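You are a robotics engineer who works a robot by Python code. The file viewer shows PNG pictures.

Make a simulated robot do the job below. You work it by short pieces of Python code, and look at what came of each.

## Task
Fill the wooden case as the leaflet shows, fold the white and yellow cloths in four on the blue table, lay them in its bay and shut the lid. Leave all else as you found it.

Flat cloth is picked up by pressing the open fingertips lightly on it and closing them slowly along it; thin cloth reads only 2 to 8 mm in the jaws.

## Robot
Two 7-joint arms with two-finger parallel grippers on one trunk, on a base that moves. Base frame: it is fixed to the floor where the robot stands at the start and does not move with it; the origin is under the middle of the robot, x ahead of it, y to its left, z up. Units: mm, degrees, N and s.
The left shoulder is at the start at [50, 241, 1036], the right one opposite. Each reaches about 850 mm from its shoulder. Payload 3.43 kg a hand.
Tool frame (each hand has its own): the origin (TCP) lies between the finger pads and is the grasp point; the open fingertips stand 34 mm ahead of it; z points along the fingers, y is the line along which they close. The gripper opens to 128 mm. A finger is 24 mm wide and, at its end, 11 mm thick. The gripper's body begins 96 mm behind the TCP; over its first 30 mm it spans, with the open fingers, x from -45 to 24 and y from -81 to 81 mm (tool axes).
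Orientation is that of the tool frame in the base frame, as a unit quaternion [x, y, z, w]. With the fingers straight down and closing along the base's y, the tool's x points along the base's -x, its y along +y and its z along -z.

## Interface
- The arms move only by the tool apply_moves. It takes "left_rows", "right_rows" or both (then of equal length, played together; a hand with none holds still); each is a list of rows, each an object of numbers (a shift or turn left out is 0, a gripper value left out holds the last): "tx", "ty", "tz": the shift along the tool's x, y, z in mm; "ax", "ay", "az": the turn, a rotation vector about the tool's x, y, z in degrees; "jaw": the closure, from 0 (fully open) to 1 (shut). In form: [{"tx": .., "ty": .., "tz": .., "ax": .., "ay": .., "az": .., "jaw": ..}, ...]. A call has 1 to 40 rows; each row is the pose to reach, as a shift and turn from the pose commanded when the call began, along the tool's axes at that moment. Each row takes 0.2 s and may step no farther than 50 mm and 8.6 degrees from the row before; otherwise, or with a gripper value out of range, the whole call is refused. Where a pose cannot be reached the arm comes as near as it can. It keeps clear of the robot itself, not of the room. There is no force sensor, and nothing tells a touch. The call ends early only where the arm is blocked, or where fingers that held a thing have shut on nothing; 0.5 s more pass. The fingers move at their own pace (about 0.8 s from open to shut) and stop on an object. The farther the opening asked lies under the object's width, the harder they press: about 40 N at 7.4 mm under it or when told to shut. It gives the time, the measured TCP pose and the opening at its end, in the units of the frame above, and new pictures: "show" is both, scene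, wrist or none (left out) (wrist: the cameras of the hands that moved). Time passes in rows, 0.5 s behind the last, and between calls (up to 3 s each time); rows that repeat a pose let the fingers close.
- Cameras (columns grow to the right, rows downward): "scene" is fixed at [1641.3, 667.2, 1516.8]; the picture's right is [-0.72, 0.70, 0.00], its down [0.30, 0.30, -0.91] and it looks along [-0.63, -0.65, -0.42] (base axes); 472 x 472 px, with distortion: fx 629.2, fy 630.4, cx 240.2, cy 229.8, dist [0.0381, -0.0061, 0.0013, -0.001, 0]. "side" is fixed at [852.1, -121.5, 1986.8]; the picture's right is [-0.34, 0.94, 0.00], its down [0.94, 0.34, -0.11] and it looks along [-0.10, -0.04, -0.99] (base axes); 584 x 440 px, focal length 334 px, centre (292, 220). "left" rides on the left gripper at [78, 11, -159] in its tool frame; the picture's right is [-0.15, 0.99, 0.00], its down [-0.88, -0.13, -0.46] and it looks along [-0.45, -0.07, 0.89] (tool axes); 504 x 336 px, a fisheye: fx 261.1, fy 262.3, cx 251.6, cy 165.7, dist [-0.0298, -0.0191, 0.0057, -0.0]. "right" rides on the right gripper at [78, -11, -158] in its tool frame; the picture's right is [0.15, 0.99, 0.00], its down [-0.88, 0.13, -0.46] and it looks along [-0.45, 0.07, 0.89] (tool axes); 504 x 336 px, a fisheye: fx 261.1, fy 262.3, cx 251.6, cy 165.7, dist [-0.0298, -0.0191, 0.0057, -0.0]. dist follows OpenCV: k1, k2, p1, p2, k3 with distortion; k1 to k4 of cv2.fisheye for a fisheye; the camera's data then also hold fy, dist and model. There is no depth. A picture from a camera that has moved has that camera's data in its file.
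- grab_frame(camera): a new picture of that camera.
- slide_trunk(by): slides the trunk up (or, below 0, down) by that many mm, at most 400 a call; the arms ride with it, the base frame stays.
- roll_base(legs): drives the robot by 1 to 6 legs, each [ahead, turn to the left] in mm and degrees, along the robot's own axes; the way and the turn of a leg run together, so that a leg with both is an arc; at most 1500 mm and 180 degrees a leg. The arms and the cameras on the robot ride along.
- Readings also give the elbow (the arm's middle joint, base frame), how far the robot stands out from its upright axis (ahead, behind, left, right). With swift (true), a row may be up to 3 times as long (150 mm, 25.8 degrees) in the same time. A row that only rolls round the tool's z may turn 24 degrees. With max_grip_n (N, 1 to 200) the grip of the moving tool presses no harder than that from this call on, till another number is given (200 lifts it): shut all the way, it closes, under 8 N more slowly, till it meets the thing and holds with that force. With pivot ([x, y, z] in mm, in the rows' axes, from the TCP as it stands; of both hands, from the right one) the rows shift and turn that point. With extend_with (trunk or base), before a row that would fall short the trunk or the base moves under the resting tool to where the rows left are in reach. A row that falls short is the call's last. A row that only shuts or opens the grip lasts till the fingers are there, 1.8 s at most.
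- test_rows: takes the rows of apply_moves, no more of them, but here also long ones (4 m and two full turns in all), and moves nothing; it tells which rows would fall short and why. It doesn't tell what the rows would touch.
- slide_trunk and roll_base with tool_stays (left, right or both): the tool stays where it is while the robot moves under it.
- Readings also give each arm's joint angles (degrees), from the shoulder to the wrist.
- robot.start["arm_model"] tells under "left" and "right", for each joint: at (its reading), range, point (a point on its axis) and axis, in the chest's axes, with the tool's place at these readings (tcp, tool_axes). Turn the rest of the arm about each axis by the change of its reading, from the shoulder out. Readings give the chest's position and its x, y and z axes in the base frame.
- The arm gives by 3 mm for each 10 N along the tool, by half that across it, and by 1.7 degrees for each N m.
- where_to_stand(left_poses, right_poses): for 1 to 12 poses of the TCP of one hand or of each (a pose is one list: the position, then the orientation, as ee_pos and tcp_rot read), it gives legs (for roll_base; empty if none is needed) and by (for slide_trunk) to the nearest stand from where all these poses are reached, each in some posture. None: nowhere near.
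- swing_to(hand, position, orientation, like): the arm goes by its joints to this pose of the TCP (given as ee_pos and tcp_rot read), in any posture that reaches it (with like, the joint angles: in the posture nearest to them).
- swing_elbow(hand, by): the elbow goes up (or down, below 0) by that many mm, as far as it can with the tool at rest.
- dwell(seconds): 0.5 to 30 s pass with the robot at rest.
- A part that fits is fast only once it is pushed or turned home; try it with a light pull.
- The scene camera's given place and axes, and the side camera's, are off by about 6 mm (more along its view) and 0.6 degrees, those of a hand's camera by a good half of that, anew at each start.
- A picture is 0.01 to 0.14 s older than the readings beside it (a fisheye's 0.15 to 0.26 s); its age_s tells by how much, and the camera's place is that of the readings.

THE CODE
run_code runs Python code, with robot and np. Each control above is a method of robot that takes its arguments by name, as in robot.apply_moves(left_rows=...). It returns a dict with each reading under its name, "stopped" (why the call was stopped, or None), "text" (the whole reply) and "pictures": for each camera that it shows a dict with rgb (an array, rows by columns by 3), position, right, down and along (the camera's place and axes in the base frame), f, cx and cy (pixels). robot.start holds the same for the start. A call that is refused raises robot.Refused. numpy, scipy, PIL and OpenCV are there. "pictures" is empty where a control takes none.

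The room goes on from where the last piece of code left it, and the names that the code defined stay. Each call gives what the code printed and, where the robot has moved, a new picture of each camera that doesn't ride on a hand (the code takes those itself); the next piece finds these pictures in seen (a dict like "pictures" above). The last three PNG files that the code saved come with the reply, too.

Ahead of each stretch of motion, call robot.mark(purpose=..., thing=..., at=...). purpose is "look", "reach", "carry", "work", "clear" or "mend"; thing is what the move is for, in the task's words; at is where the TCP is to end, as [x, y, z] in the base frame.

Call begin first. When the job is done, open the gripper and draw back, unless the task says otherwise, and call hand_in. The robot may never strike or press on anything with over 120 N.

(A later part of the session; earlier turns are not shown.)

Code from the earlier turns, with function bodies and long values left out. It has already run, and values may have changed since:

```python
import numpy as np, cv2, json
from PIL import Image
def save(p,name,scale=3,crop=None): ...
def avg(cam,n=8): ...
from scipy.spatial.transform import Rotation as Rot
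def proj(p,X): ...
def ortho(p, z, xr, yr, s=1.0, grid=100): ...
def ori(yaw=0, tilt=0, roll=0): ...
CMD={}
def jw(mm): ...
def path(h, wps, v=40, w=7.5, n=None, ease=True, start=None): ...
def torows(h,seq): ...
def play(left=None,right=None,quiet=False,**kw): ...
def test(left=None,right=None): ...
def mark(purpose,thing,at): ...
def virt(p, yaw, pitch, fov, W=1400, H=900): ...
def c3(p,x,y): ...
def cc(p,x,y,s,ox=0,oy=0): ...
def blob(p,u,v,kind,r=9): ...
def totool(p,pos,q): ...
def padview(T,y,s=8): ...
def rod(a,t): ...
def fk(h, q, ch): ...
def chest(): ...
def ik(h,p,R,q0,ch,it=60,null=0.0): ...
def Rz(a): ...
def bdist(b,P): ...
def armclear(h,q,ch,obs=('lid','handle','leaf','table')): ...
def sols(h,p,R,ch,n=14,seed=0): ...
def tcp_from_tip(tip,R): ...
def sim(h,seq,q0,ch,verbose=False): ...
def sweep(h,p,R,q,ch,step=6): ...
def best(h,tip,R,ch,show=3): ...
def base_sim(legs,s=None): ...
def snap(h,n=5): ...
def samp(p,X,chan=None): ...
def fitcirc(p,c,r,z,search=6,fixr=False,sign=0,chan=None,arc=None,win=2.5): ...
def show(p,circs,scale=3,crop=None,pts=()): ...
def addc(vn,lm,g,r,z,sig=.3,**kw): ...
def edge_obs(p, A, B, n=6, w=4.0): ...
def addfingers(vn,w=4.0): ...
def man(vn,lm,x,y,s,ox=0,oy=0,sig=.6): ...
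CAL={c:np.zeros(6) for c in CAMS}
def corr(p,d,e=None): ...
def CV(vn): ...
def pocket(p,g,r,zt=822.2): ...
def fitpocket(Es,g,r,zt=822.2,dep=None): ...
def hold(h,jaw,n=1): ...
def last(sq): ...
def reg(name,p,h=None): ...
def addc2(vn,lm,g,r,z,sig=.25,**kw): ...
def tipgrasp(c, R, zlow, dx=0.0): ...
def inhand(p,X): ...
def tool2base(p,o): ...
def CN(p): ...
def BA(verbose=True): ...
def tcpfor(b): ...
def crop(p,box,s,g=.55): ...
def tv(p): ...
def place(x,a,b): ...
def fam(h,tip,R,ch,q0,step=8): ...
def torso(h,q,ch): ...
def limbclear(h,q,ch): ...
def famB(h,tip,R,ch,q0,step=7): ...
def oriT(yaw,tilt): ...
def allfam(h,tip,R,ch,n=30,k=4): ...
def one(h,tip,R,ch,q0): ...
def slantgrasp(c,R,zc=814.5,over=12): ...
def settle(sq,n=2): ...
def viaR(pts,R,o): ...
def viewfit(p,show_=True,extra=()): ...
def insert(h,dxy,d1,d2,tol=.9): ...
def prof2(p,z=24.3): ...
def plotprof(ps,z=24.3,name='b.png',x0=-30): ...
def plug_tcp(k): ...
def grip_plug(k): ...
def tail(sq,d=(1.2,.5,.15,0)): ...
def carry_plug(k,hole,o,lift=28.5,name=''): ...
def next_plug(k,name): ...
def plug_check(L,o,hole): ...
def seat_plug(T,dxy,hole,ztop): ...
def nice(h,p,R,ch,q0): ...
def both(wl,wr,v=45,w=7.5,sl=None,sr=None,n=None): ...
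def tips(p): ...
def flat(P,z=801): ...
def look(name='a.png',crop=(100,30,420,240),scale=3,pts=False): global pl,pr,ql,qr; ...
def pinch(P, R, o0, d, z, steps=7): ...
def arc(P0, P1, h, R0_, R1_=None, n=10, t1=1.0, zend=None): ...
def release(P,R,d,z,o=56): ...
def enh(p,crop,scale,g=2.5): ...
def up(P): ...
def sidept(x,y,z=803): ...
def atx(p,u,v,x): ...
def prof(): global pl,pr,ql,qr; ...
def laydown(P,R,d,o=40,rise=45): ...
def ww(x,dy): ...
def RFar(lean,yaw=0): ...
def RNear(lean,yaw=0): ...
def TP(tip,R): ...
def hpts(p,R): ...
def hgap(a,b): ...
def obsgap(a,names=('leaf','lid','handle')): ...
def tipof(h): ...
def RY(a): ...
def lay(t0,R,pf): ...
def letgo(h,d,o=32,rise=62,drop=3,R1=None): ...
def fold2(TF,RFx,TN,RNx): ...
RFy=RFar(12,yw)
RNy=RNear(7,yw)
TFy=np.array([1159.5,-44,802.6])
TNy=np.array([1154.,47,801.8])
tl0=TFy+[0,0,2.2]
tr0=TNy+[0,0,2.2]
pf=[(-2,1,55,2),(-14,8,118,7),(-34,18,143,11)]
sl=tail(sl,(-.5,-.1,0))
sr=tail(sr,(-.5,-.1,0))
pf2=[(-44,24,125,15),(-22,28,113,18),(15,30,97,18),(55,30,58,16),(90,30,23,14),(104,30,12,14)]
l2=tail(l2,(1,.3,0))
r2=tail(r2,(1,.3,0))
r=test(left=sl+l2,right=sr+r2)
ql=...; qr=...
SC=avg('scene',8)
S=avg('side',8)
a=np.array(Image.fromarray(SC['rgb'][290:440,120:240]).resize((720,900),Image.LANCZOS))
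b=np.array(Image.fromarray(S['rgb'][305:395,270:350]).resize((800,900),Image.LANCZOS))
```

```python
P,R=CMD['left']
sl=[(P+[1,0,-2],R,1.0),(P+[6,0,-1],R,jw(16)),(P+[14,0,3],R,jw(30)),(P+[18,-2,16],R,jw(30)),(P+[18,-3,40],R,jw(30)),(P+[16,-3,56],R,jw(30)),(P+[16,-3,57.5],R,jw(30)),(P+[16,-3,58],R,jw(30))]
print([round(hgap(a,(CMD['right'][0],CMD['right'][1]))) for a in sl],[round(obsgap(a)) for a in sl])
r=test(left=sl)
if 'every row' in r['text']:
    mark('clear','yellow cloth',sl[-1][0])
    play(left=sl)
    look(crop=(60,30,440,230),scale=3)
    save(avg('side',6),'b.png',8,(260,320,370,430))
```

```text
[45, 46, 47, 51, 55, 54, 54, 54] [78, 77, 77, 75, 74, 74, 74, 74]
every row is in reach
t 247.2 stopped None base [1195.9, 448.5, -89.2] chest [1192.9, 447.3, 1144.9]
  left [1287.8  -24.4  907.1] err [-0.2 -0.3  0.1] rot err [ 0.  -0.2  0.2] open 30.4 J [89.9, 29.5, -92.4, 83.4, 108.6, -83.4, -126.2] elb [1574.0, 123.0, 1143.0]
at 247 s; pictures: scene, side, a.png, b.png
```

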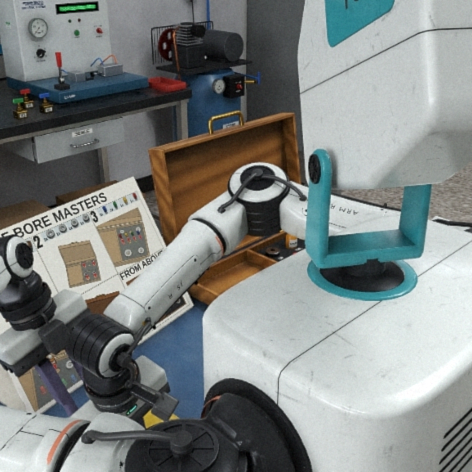

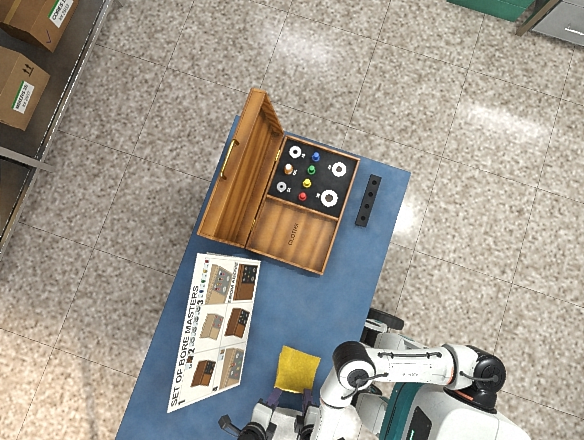

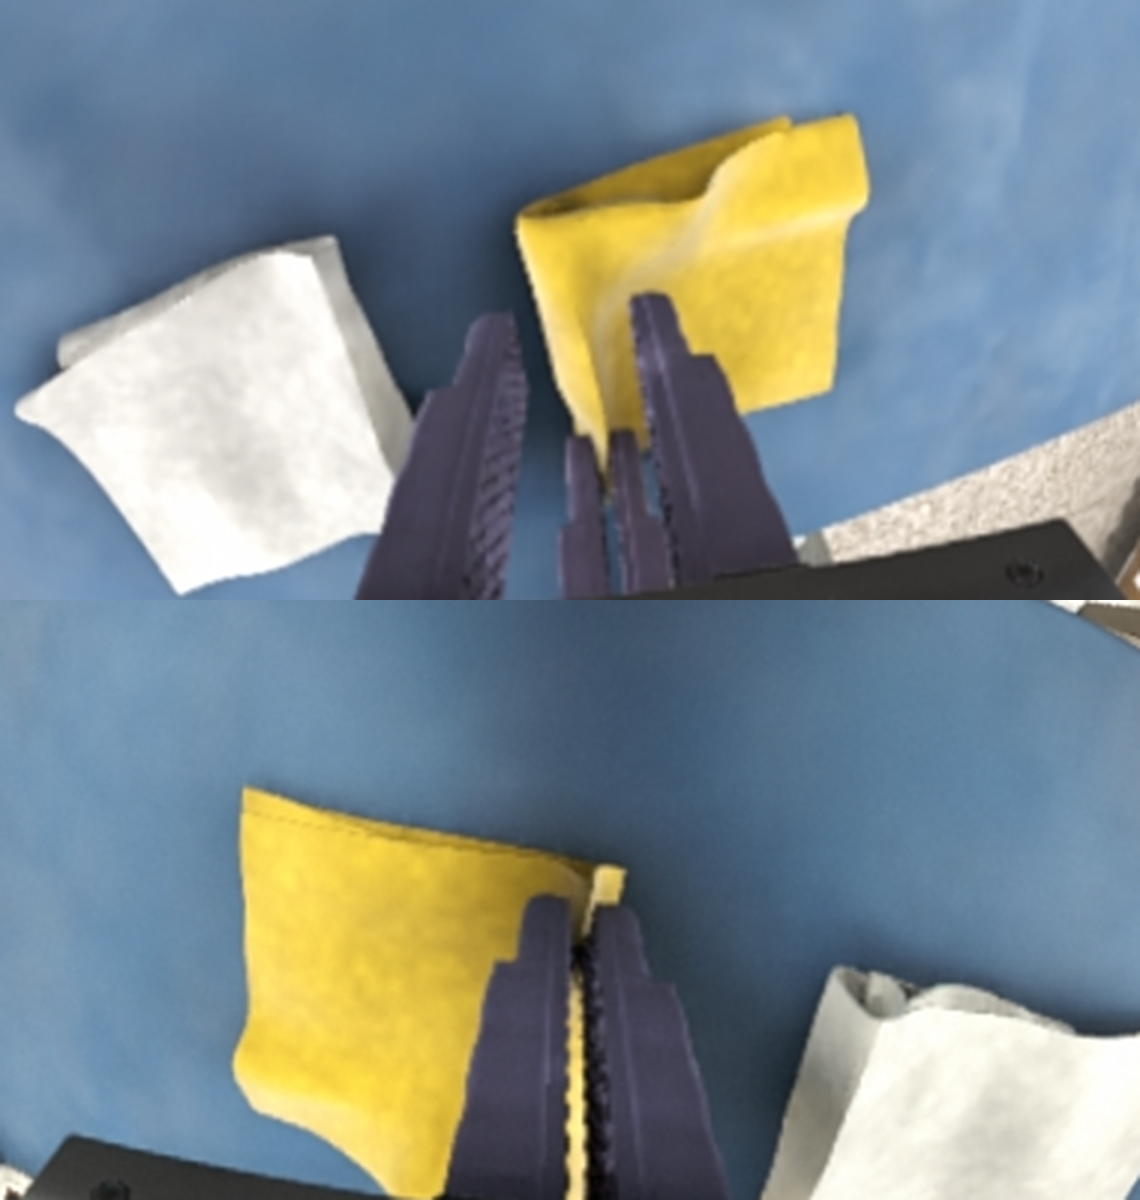

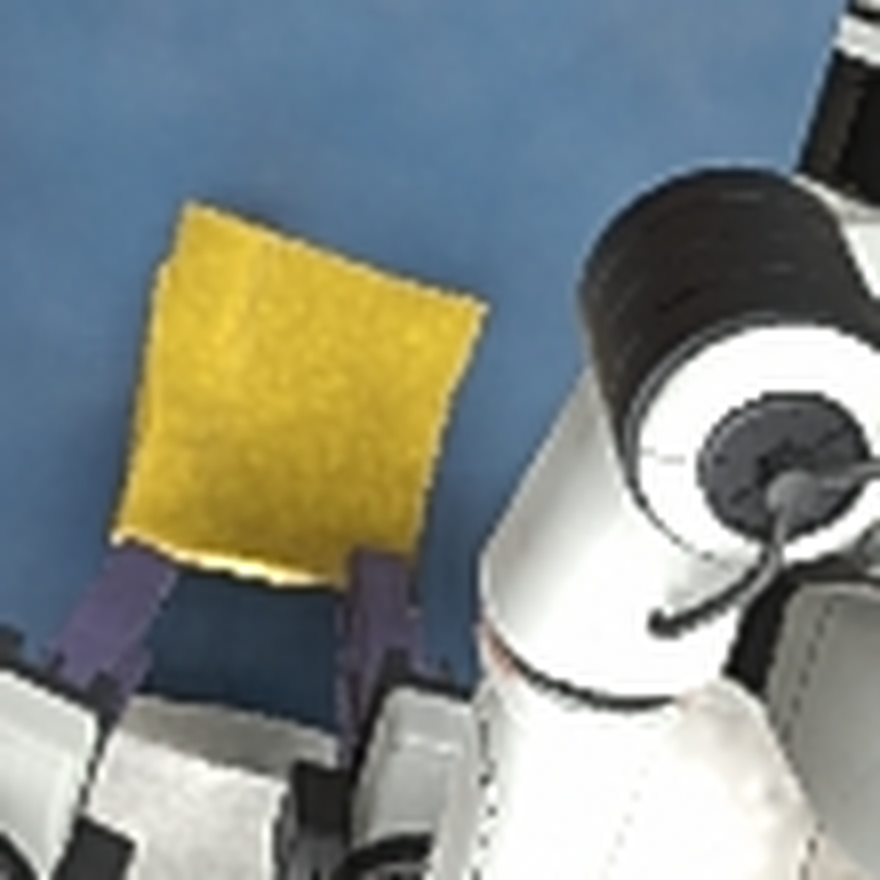

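```python
P,R=CMD['right']; RP=RNear(0,3)
sr=[(P+[1,0,-2],R,1.0),(P+[6,0,-1],R,jw(18)),(P+[13,0,3],R,jw(32)),(P+[16,-2,16],R,jw(36))]
sr+=path('right',[(np.array([1278,62,890.]),RY(6)*RNear(3,3),jw(46)),(np.array([1270,36,892.]),RP,jw(52))],v=22,start=sr[-1])
sr=tail(sr,(.5,.1,0))
sl=path('left',[(np.array([1400,-30,945.]),RY(8)*RFar(6,10),None),(np.array([1560,20,960.]),ori(120),None)],v=45,n=len(sr)-1)
sl+=[sl[-1]]*(len(sr)-len(sl)); sr+=[sr[-1]]*(len(sl)-len(sr))
print(len(sl),[round(hgap(a,b)) for a,b in zip(sl,sr)],[round(obsgap(a)) for a in sl])
r=test(left=sl,right=sr)
if 'every row' in r['text']:
    mark('clear','yellow cloth',sr[-1][0])
    play(left=sl,right=sr)
    look(crop=(60,30,440,230),scale=3)
    S=avg('side',8); sd=corr(S,CAL['side']); save(S,'b.png',8,(250,330,360,440))
    Image.fromarray(np.vstack([ortho(qr,806,(1100,1500),(-70,130),3,20),ortho(sd,806,(1100,1500),(-70,130),3,20)])).save('c.png')
```

```text
10 [55, 59, 59, 61, 58, 55, 63, 98, 112, 112] [75, 87, 106, 134, 167, 189, 217, 249, 265, 265]
every row is in reach
t 249.6 stopped None base [1195.9, 448.5, -89.2] chest [1192.8, 447.4, 1146.2]
  left [1559.8   20.1  960.6] err [-0.2  0.1  0.6] rot err [-0.1  0.1 -0.1] open 30.4 J [101.0, 68.7, -94.2, 105.0, 95.3, -94.6, -114.4] elb [1718.0, 275.0, 1170.0]
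  right [1269.9   36.4  891.8] err [-0.1  0.4 -0.2] rot err [-0.3 -0.2 -0. ] open 50.6 J [97.3, -0.3, -101.7, 84.8, -81.8, 79.0, -98.6] elb [978.0, 87.0, 1182.0]
at 250 s; pictures: scene, side, a.png, b.png, c.png
```

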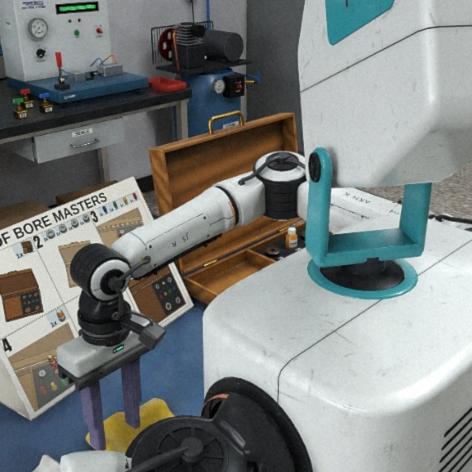

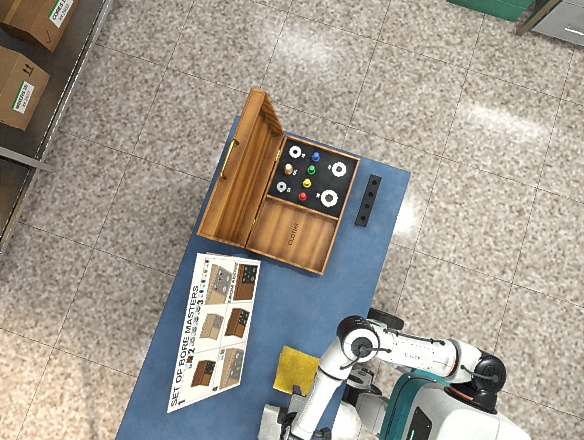

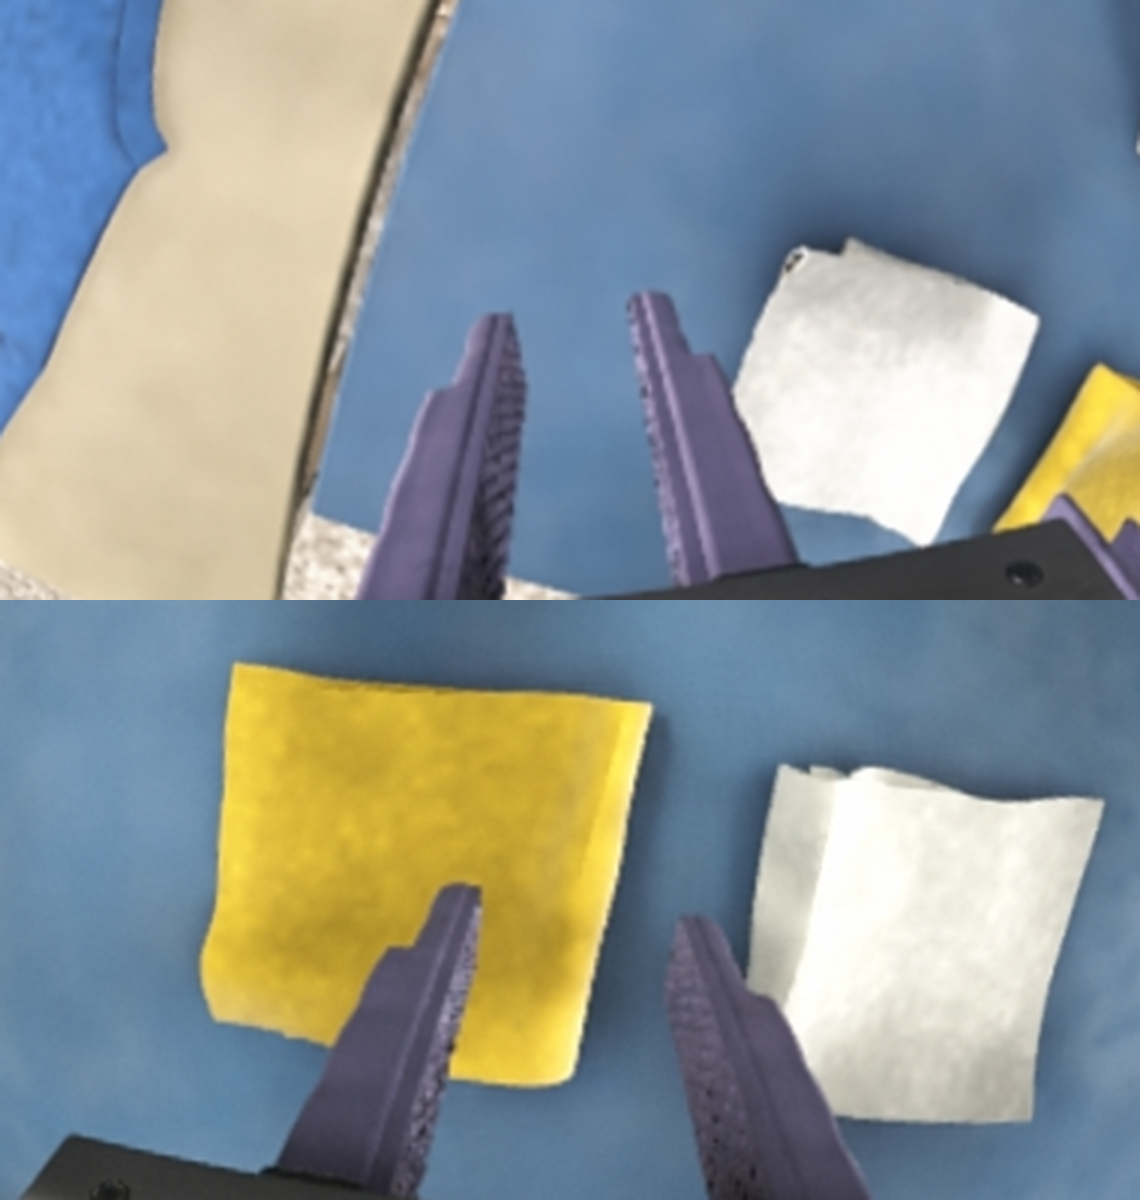

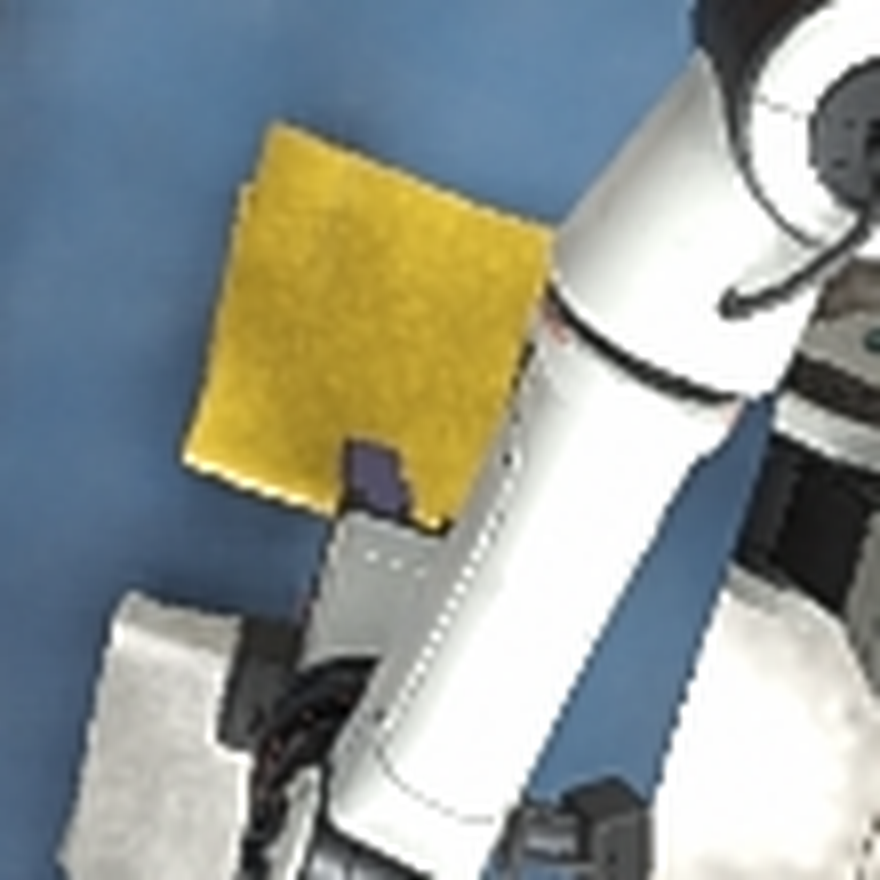

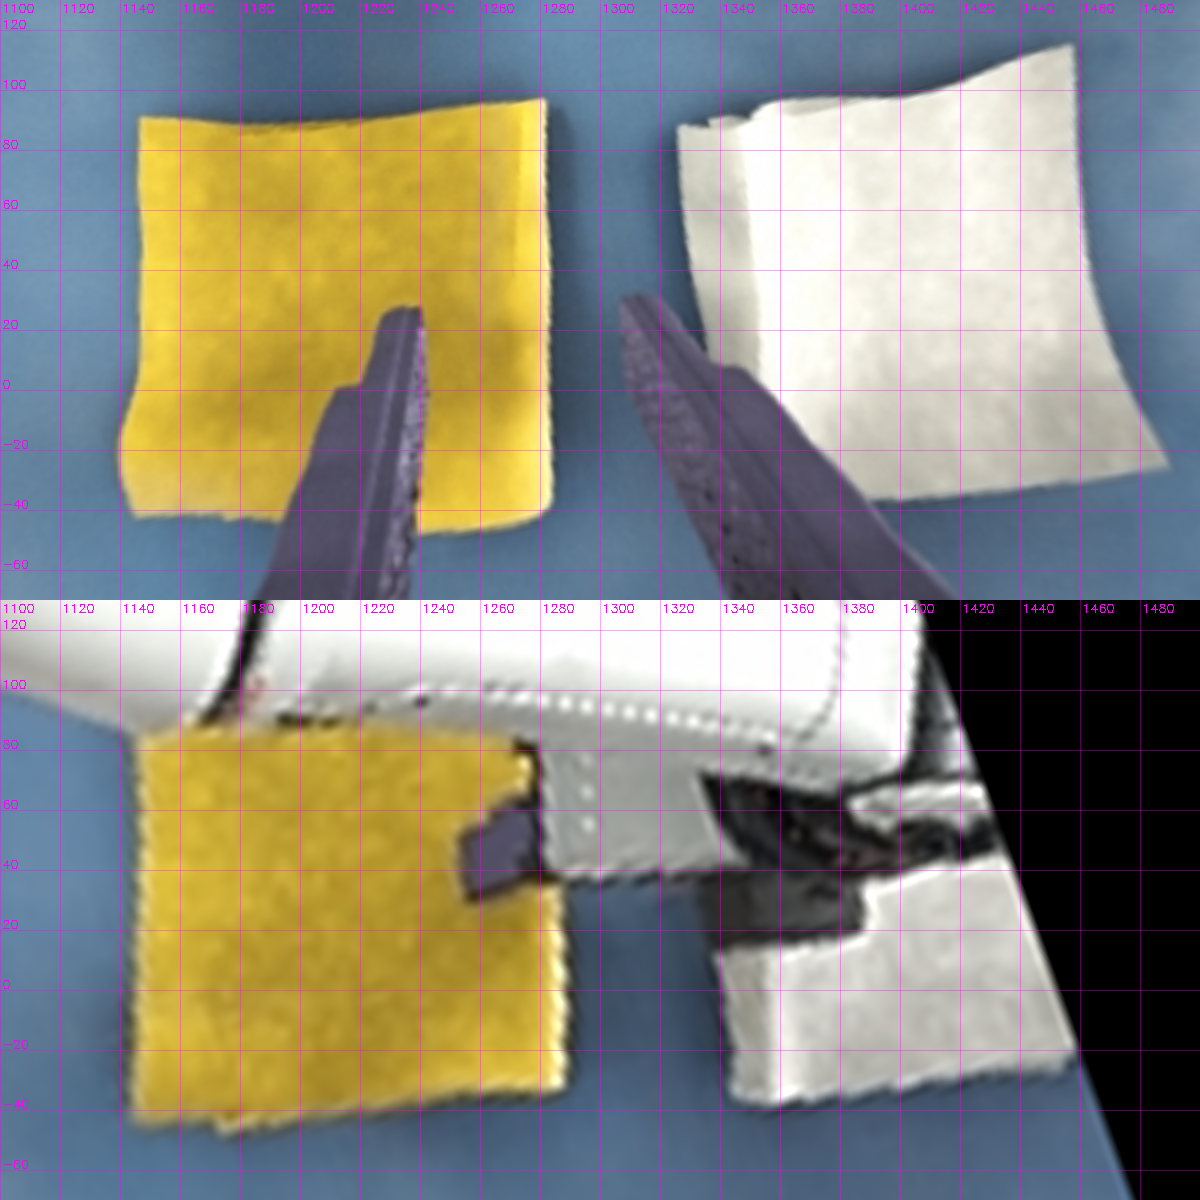

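```python
RP=RNear(0,0)
PY=np.array([1274.,27,839.2])
sr=path('right',[(PY+[0,2,22],RP,jw(48)),(PY,RP,jw(48))],v=18); sr=tail(sr,(1.2,0))
mark('reach','yellow cloth',PY)
play(right=sr)
save(snap('right',4),'b.png',4,(130,40,380,220))
play(right=pinch(PY,RP,48,(-.55,0),PY[2]-.5,steps=6))
pr=snap('right',5); save(pr,'a.png',4,(130,40,380,220))
```

```text
t 250.9 stopped None base [1195.9, 448.5, -89.2] chest [1193.0, 447.4, 1146.2]
  right [1274.2   27.5  839.4] err [0.2 0.5 0.2] rot err [-0.1  0.1 -0.2] open 47.6 J [91.9, -2.5, -105.5, 80.0, -85.3, 75.1, -97.4] elb [990.0, 86.0, 1151.0]
t 252.7 stopped None base [1195.9, 448.5, -89.2] chest [1193.0, 447.6, 1146.3]
  right [1261.6   27.4  839.1] err [-0.3  0.4  0.4] rot err [-0.1  0.1 -0.2] open 3.7 J [92.2, -0.2, -105.7, 82.6, -85.8, 74.7, -97.1] elb [977.0, 85.0, 1153.0]
at 253 s; pictures: scene, side, b.png, a.png
```

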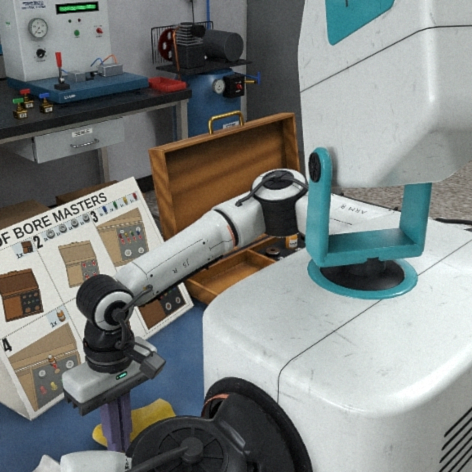

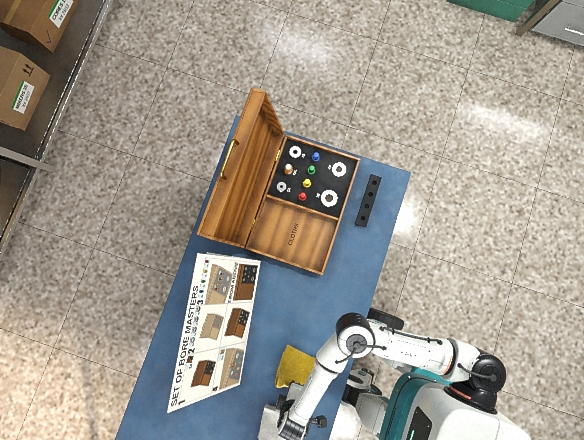

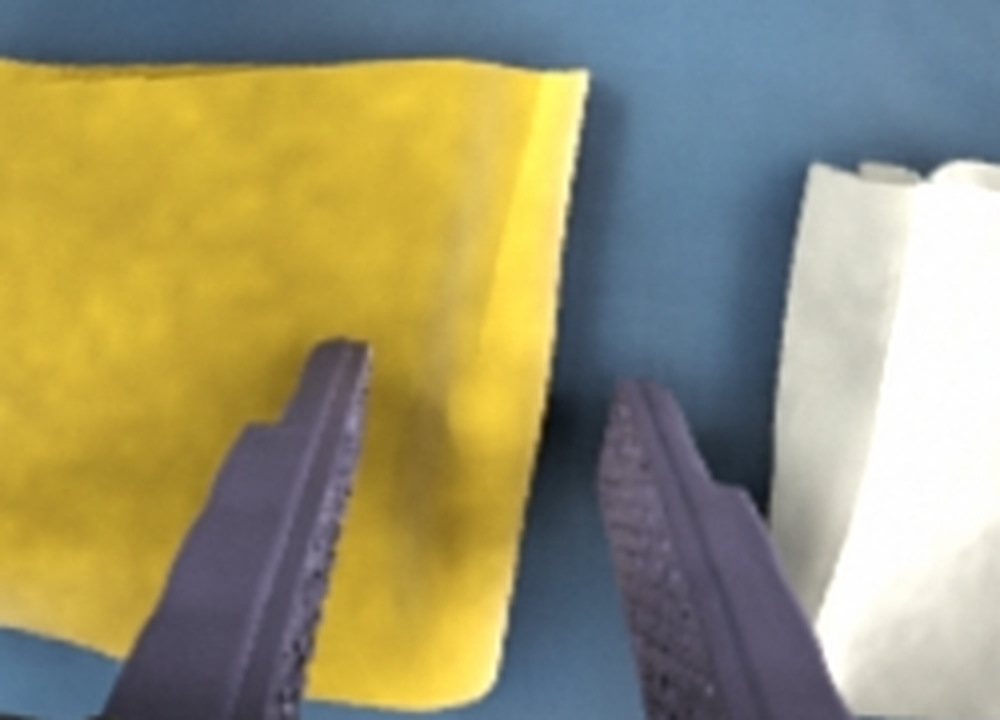

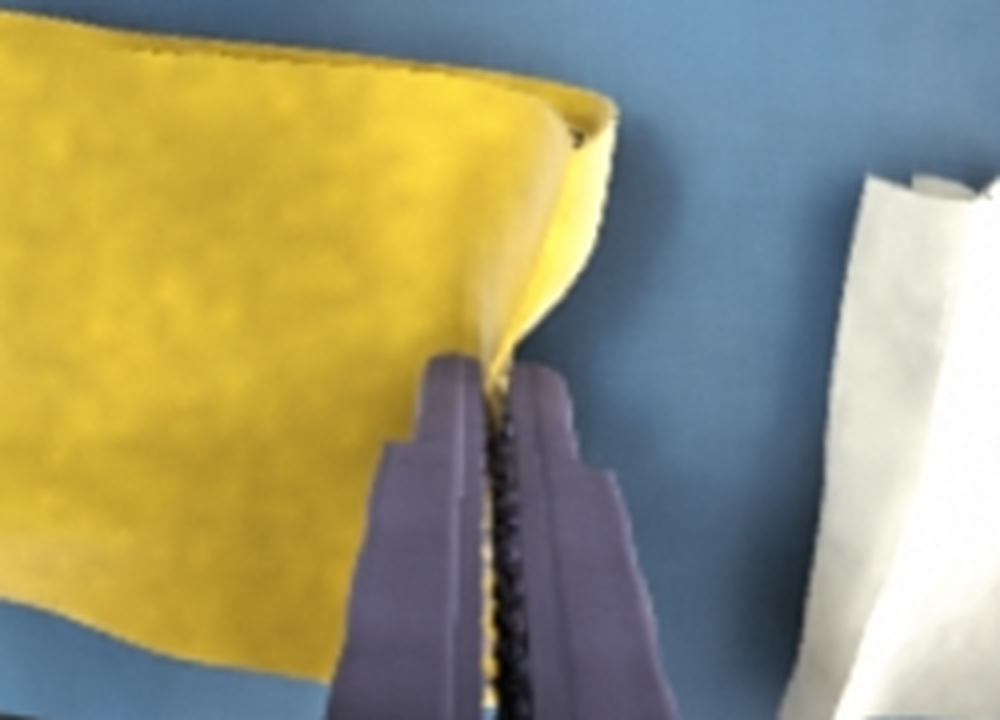

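```python
def Rb(yaw,lean,dirn):
    ax=np.array([np.sin(np.radians(dirn)),-np.cos(np.radians(dirn)),0]); return Rot.from_rotvec(np.radians(lean)*ax)*ori(yaw)
def tw(tip,R,j=None): return (TP(tip,R),R,j)
sr=path('right',[tw((1253,27,860),RP),tw((1205,24,935),ori(-96)),tw((1090,5,980),ori(-120)),tw((1010,-25,985),Rb(-142,4,-100))],v=38); sr=tail(sr,(.5,.1,0))
r=test(right=sr)
if 'every row' in r['text']:
    mark('carry','yellow cloth',[772,-40,850])
    play(right=sr)
    pr=snap('right',6); save(pr,'a.png',5,(150,40,350,200))
    SC=avg('scene',6); S=avg('side',6); sc=corr(SC,CAL['scene']); sd=corr(S,CAL['side'])
    def around(p,X,w,h,s):
        u,v=proj(p,np.array(X,float)); u=int(u);v=int(v)
        return np.array(Image.fromarray(p['rgb']).crop((u-w//2,v-h//2,u+w//2,v+h//2)).resize((w*s,h*s),Image.LANCZOS))
    Image.fromarray(np.hstack([around(sc,(1010,-25,930),130,150,6),around(sd,(1010,-25,930),90,100,9)])).save('b.png')
```

```text
every row is in reach
t 255.9 stopped None base [1195.9, 448.5, -89.2] chest [1192.9, 447.4, 1146.6]
  right [1009.9  -21.9 1018.6] err [-0.5  0.8 -0.3] rot err [-0.1  0.1  0.1] open 3.2 J [113.3, 41.3, -100.8, 101.2, -75.9, 90.1, -68.9] elb [766.0, 164.0, 1240.0]
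at 257 s; pictures: scene, side, a.png, b.png
```

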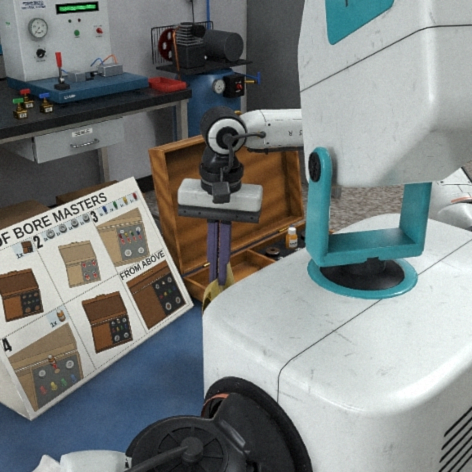

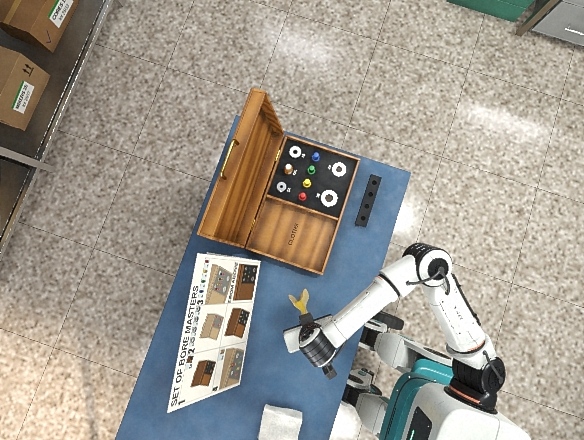

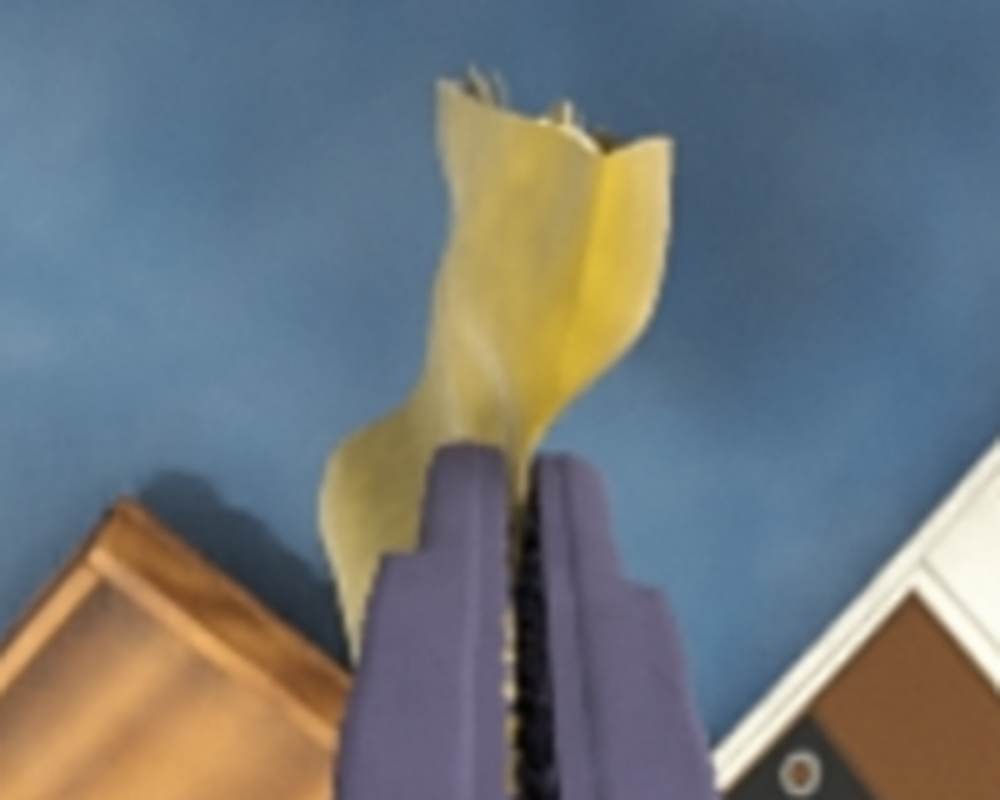

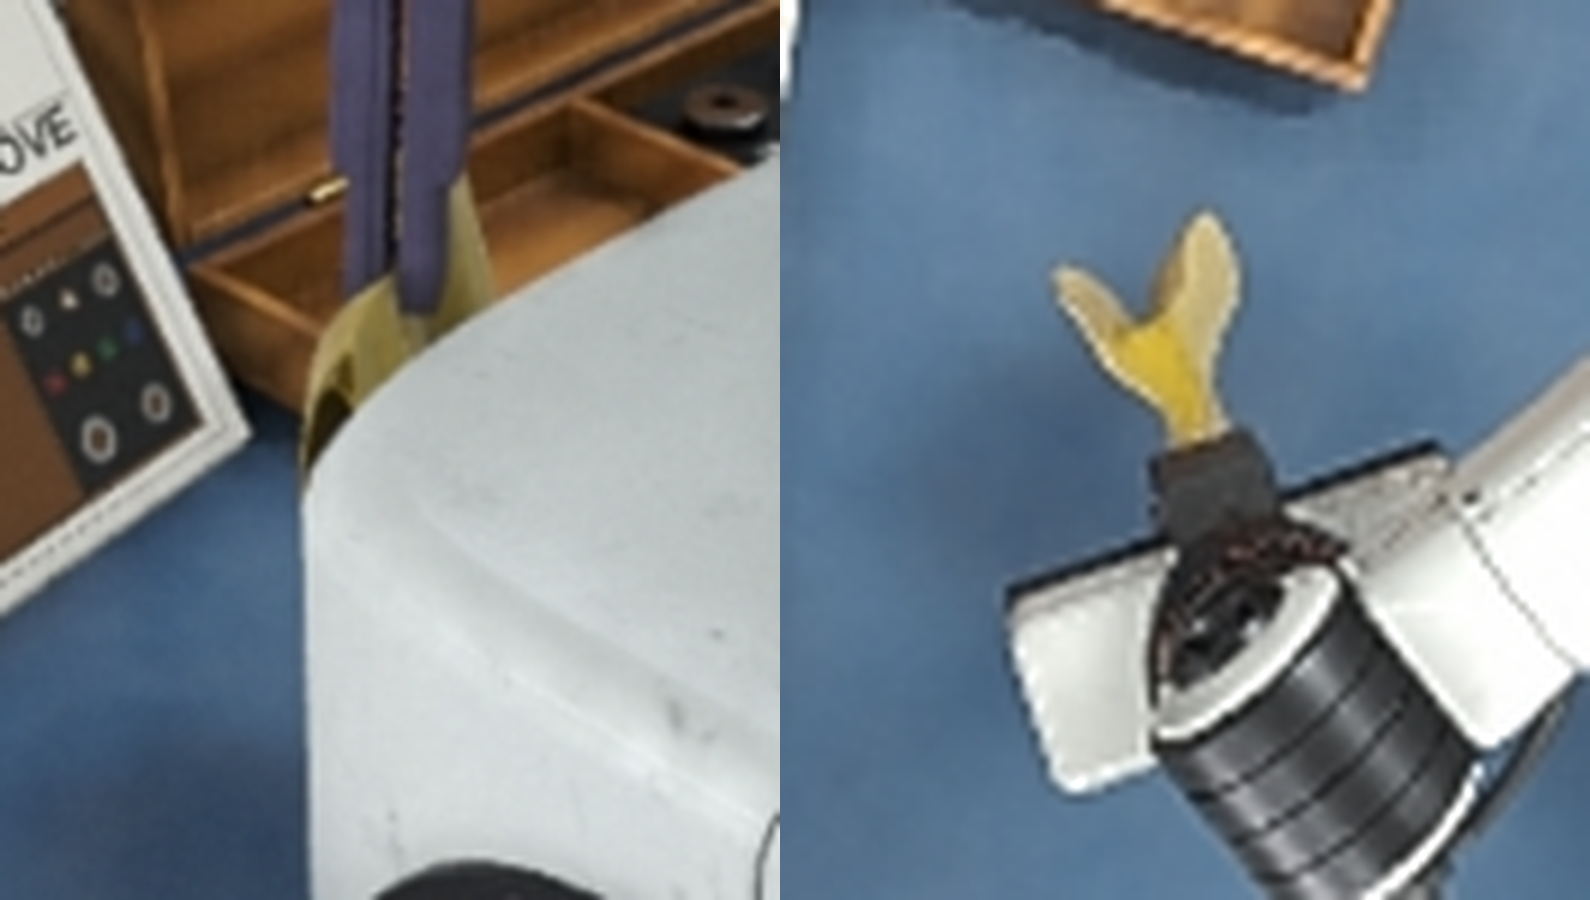

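```python
Image.fromarray(ortho(sd,838,(640,920),(-310,20),3,20)).save('c.png')
YB=-178.9
def baypath(y1,x0=772.5,dz=0,ln=22):
    X=lambda y: x0-0.02*(y+146)
    pf=[(-157,948,ln),(-132,929,ln),(-94,911,ln),(-52,872,19),(-16,838+dz,16),(0,827+dz,15)]
    return [tw((X(y1+a),y1+a,z),Rb(YB,l,-89)) for a,z,l in pf]
wp=[tw((900,-105,988),Rb(-165,13,-92)),tw((795,-195,982),Rb(YB,20,-89))]+baypath(-58)
s1=path('right',wp[:3],v=40); s2=path('right',wp[3:],v=22,start=s1[-1]); sr=s1+tail(s2,(1,.3,0))
print(len(sr),[round(obsgap(a)) for a in sr])
r=test(right=sr)
if 'every row' in r['text'] and min(obsgap(a) for a in sr)>25:
    mark('carry','yellow cloth',sr[-1][0])
    play(right=sr)
    pr=snap('right',6); save(pr,'a.png',4,(130,20,430,230))
    S=avg('side',6); sd=corr(S,CAL['side']); Image.fromarray(ortho(sd,816,(640,920),(-310,20),3,20)).save('b.png')
```

```text
21 [188, 181, 170, 153, 128, 102, 79, 59, 49, 57, 72, 90, 107, 121, 133, 146, 158, 174, 182, 182, 182]
every row is in reach
t 261.0 stopped None base [1196.0, 448.5, -89.2] chest [1193.1, 447.5, 1147.0]
  right [770.9 -49.  860.6] err [0.3 0.2 0.8] rot err [-0.1 -0.1 -0.2] open 3.2 J [97.5, 73.7, -109.7, 98.8, -96.6, 63.7, -63.2] elb [662.0, 285.0, 1154.0]
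at 261 s; pictures: scene, side, c.png, a.png, b.png
```

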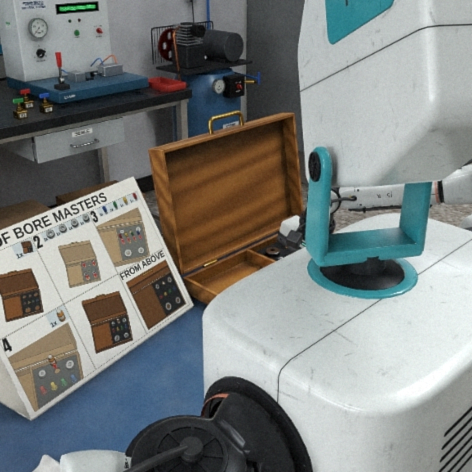

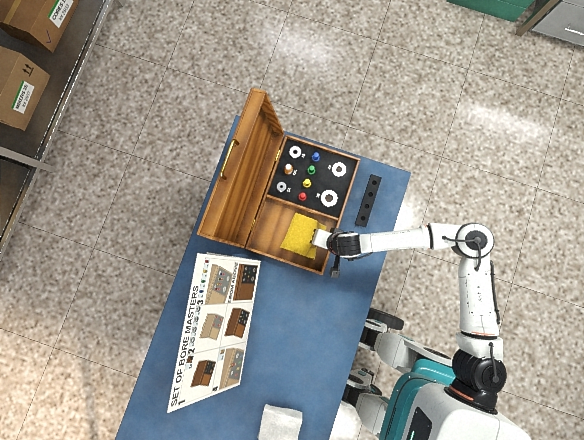

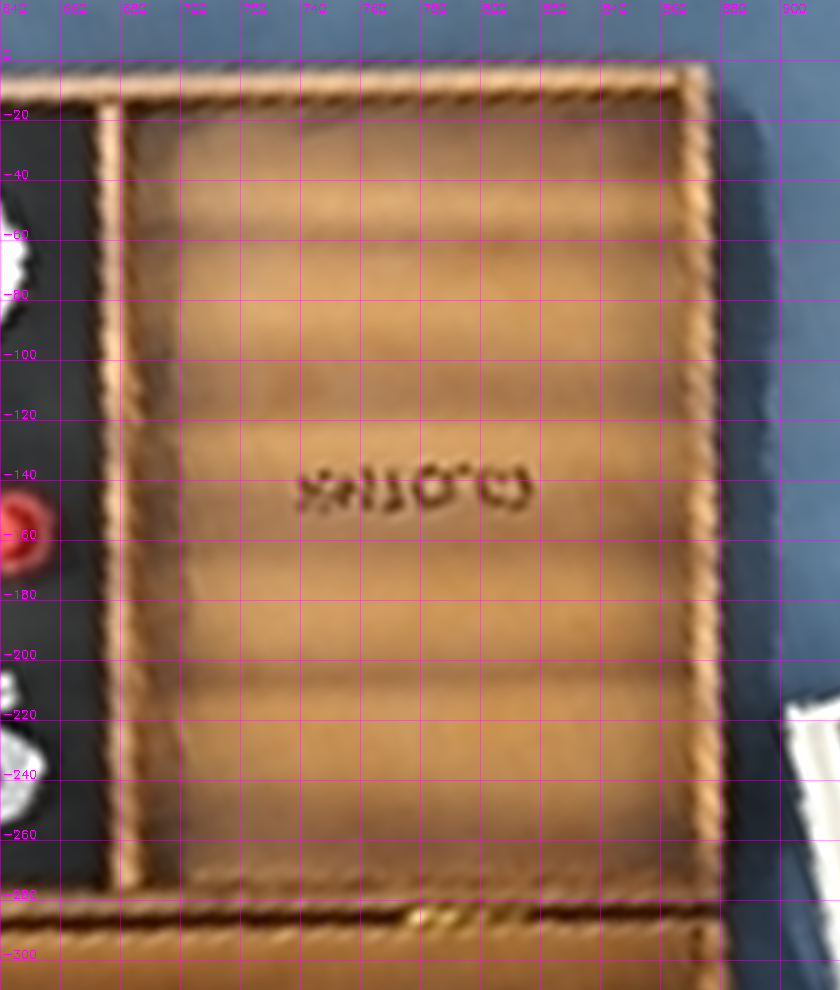

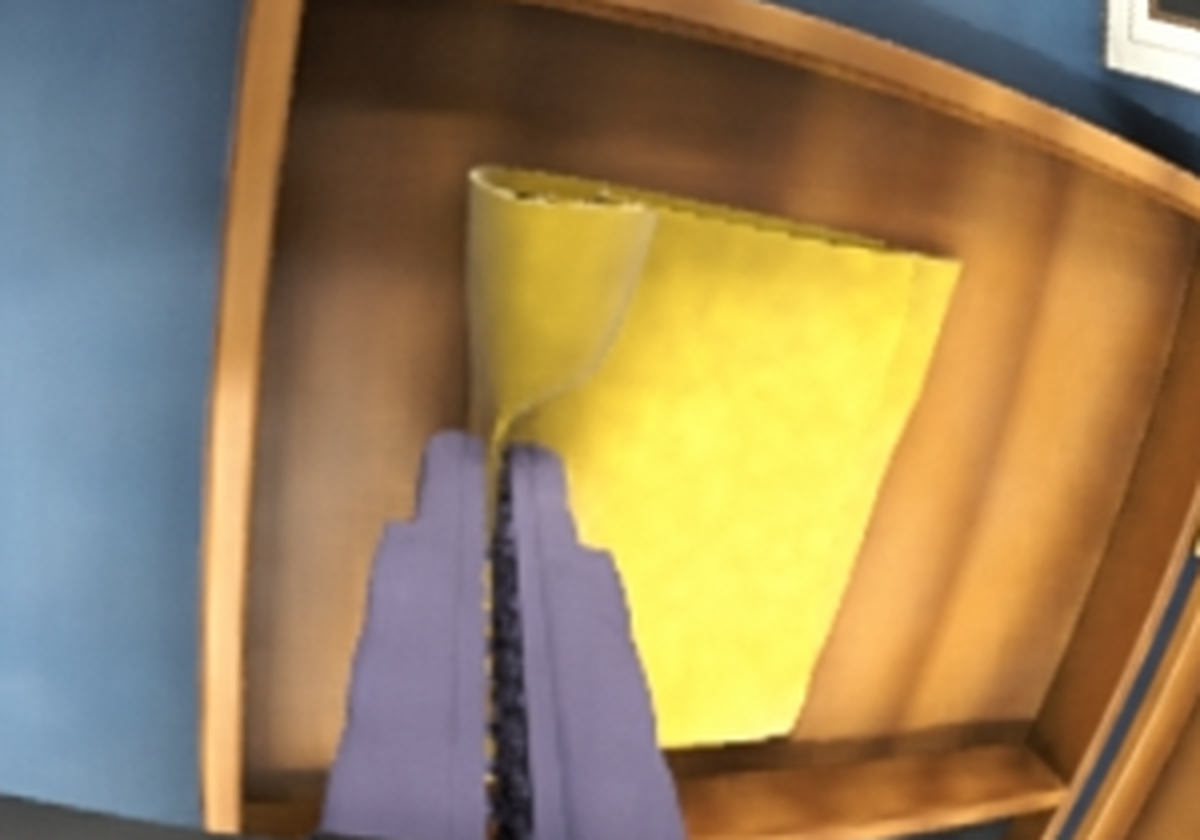

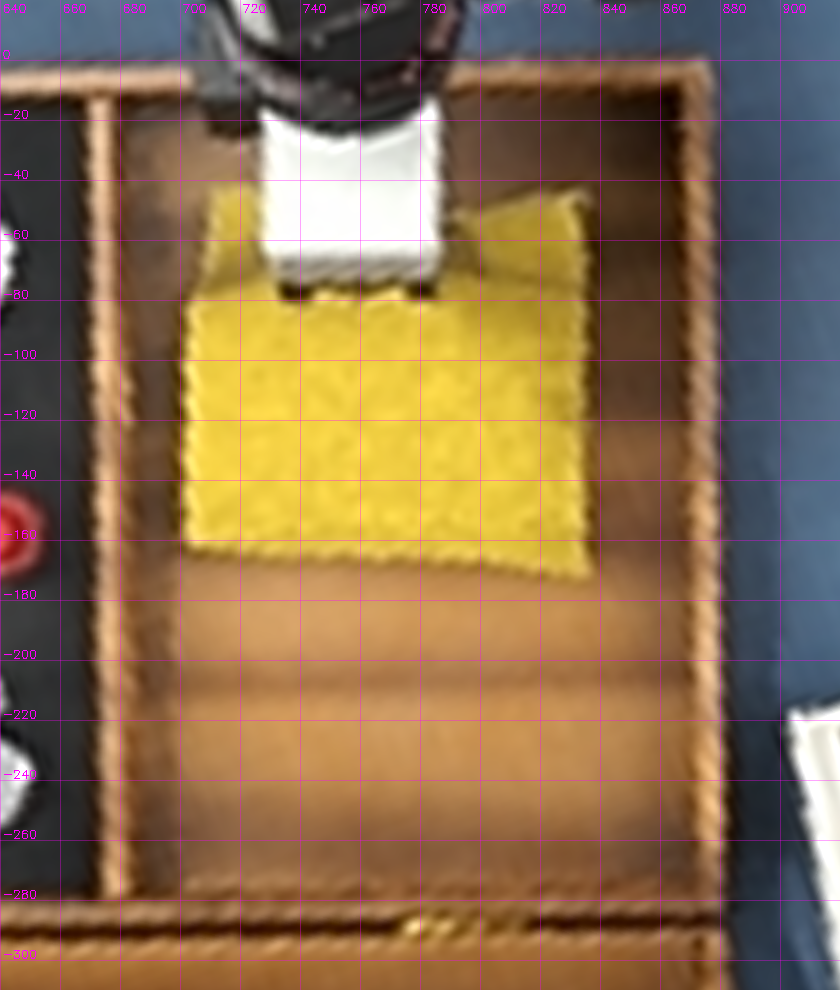

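```python
t0=tipof('right'); print(t0)
def tipover(t0,l0=15,l1=38,fw=3,up=3):
    o=[tw(t0+[0,fw*k,up*k],Rb(YB,l0+(l1-l0)*k,-89),1.0) for k in (.33,.67,1.)]
    t=t0+[0,fw,up]; R=Rb(YB,l1,-89)
    o+=[tw(t+[0,1,1],R,jw(14)),tw(t+[0,4,6],R,jw(20)),tw(t+[0,13,16],R,jw(20)),tw(t+[0,26,38],Rb(YB,l1-5,-89),jw(22))]
    return o
sr=tipover(t0)
sr+=path('right',[tw(t0+[40,35,80],Rb(YB+8,22,-89),jw(28))],v=25,start=sr[-1]); sr=tail(sr,(.5,.1,0))
# clearance of the finger backs over the front wall
def wallgap(a):
    p,R,j=a; o=(1-j)*64
    P=np.array([[x,s*(o+(11 if z>9 else 22)),z] for x in(-12,12) for s in(-1,1) for z in list(np.arange(34,9,-4))+list(np.arange(9,-96,-5))])
    W=p+R.apply(P); d=np.maximum(np.abs(W[:,1:]-[-8.5,819])-[5,20],0); return np.linalg.norm(d,axis=1).min()
print([round(wallgap(a)) for a in sr])
r=test(right=sr)
if 'every row' in r['text'] and min(wallgap(a) for a in sr)>4:
    mark('clear','yellow cloth',sr[-1][0])
    play(right=sr)
    pr=snap('right',6); save(pr,'a.png',4,(130,20,430,230))
    S=avg('side',6); sd=corr(S,CAL['side']); Image.fromarray(ortho(sd,816,(640,920),(-310,20),3,20)).save('b.png')
```

```text
[770.7 -58.  827. ]
[14, 9, 6, 0, 0, 6, 17, 24, 38, 52, 59, 58, 58]
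every row is in reach
at 261 s; pictures: scene, side
```

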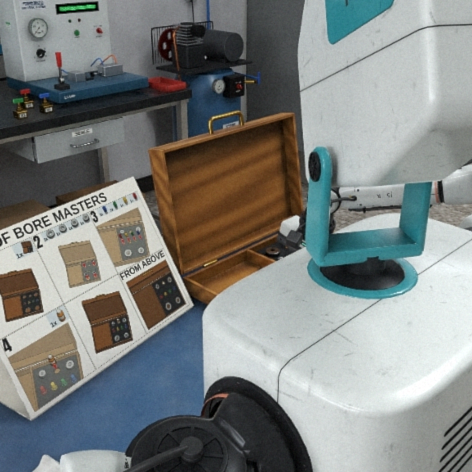

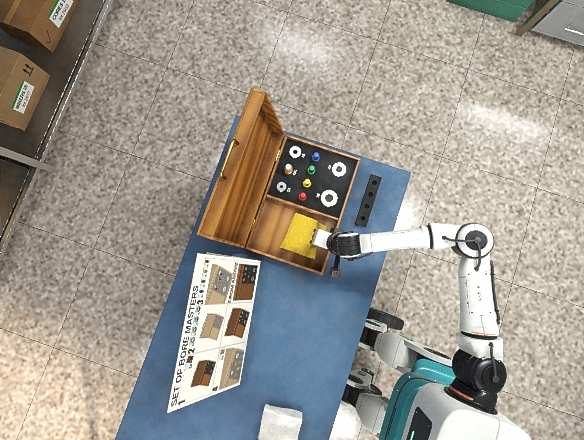

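```python
sr=tipover(t0,fw=0,up=12,l1=38)
sr+=path('right',[tw(t0+[40,35,85],Rb(YB+8,22,-89),jw(28))],v=25,start=sr[-1]); sr=tail(sr,(.5,.1,0))
print([round(wallgap(a)) for a in sr])
r=test(right=sr)
if 'every row' in r['text'] and min(wallgap(a) for a in sr)>4:
    mark('clear','yellow cloth',sr[-1][0])
    play(right=sr)
    pr=snap('right',6); save(pr,'a.png',4,(130,20,430,230))
    S=avg('side',6); sd=corr(S,CAL['side']); Image.fromarray(ortho(sd,816,(640,920),(-310,20),3,20)).save('b.png')
```

```text
[16, 14, 13, 6, 6, 14, 26, 33, 45, 57, 64, 63, 63]
every row is in reach
t 263.7 stopped None base [1195.9, 448.5, -89.2] chest [1192.9, 447.4, 1146.9]
  right [810.7  -9.4 943.5] err [ 0.2  0.9 -0. ] rot err [-0.1  0.   0. ] open 27.1 J [100.6, 83.0, -98.4, 118.5, -100.9, 73.3, -61.1] elb [648.0, 333.0, 1155.0]
at 264 s; pictures: scene, side, a.png, b.png
```

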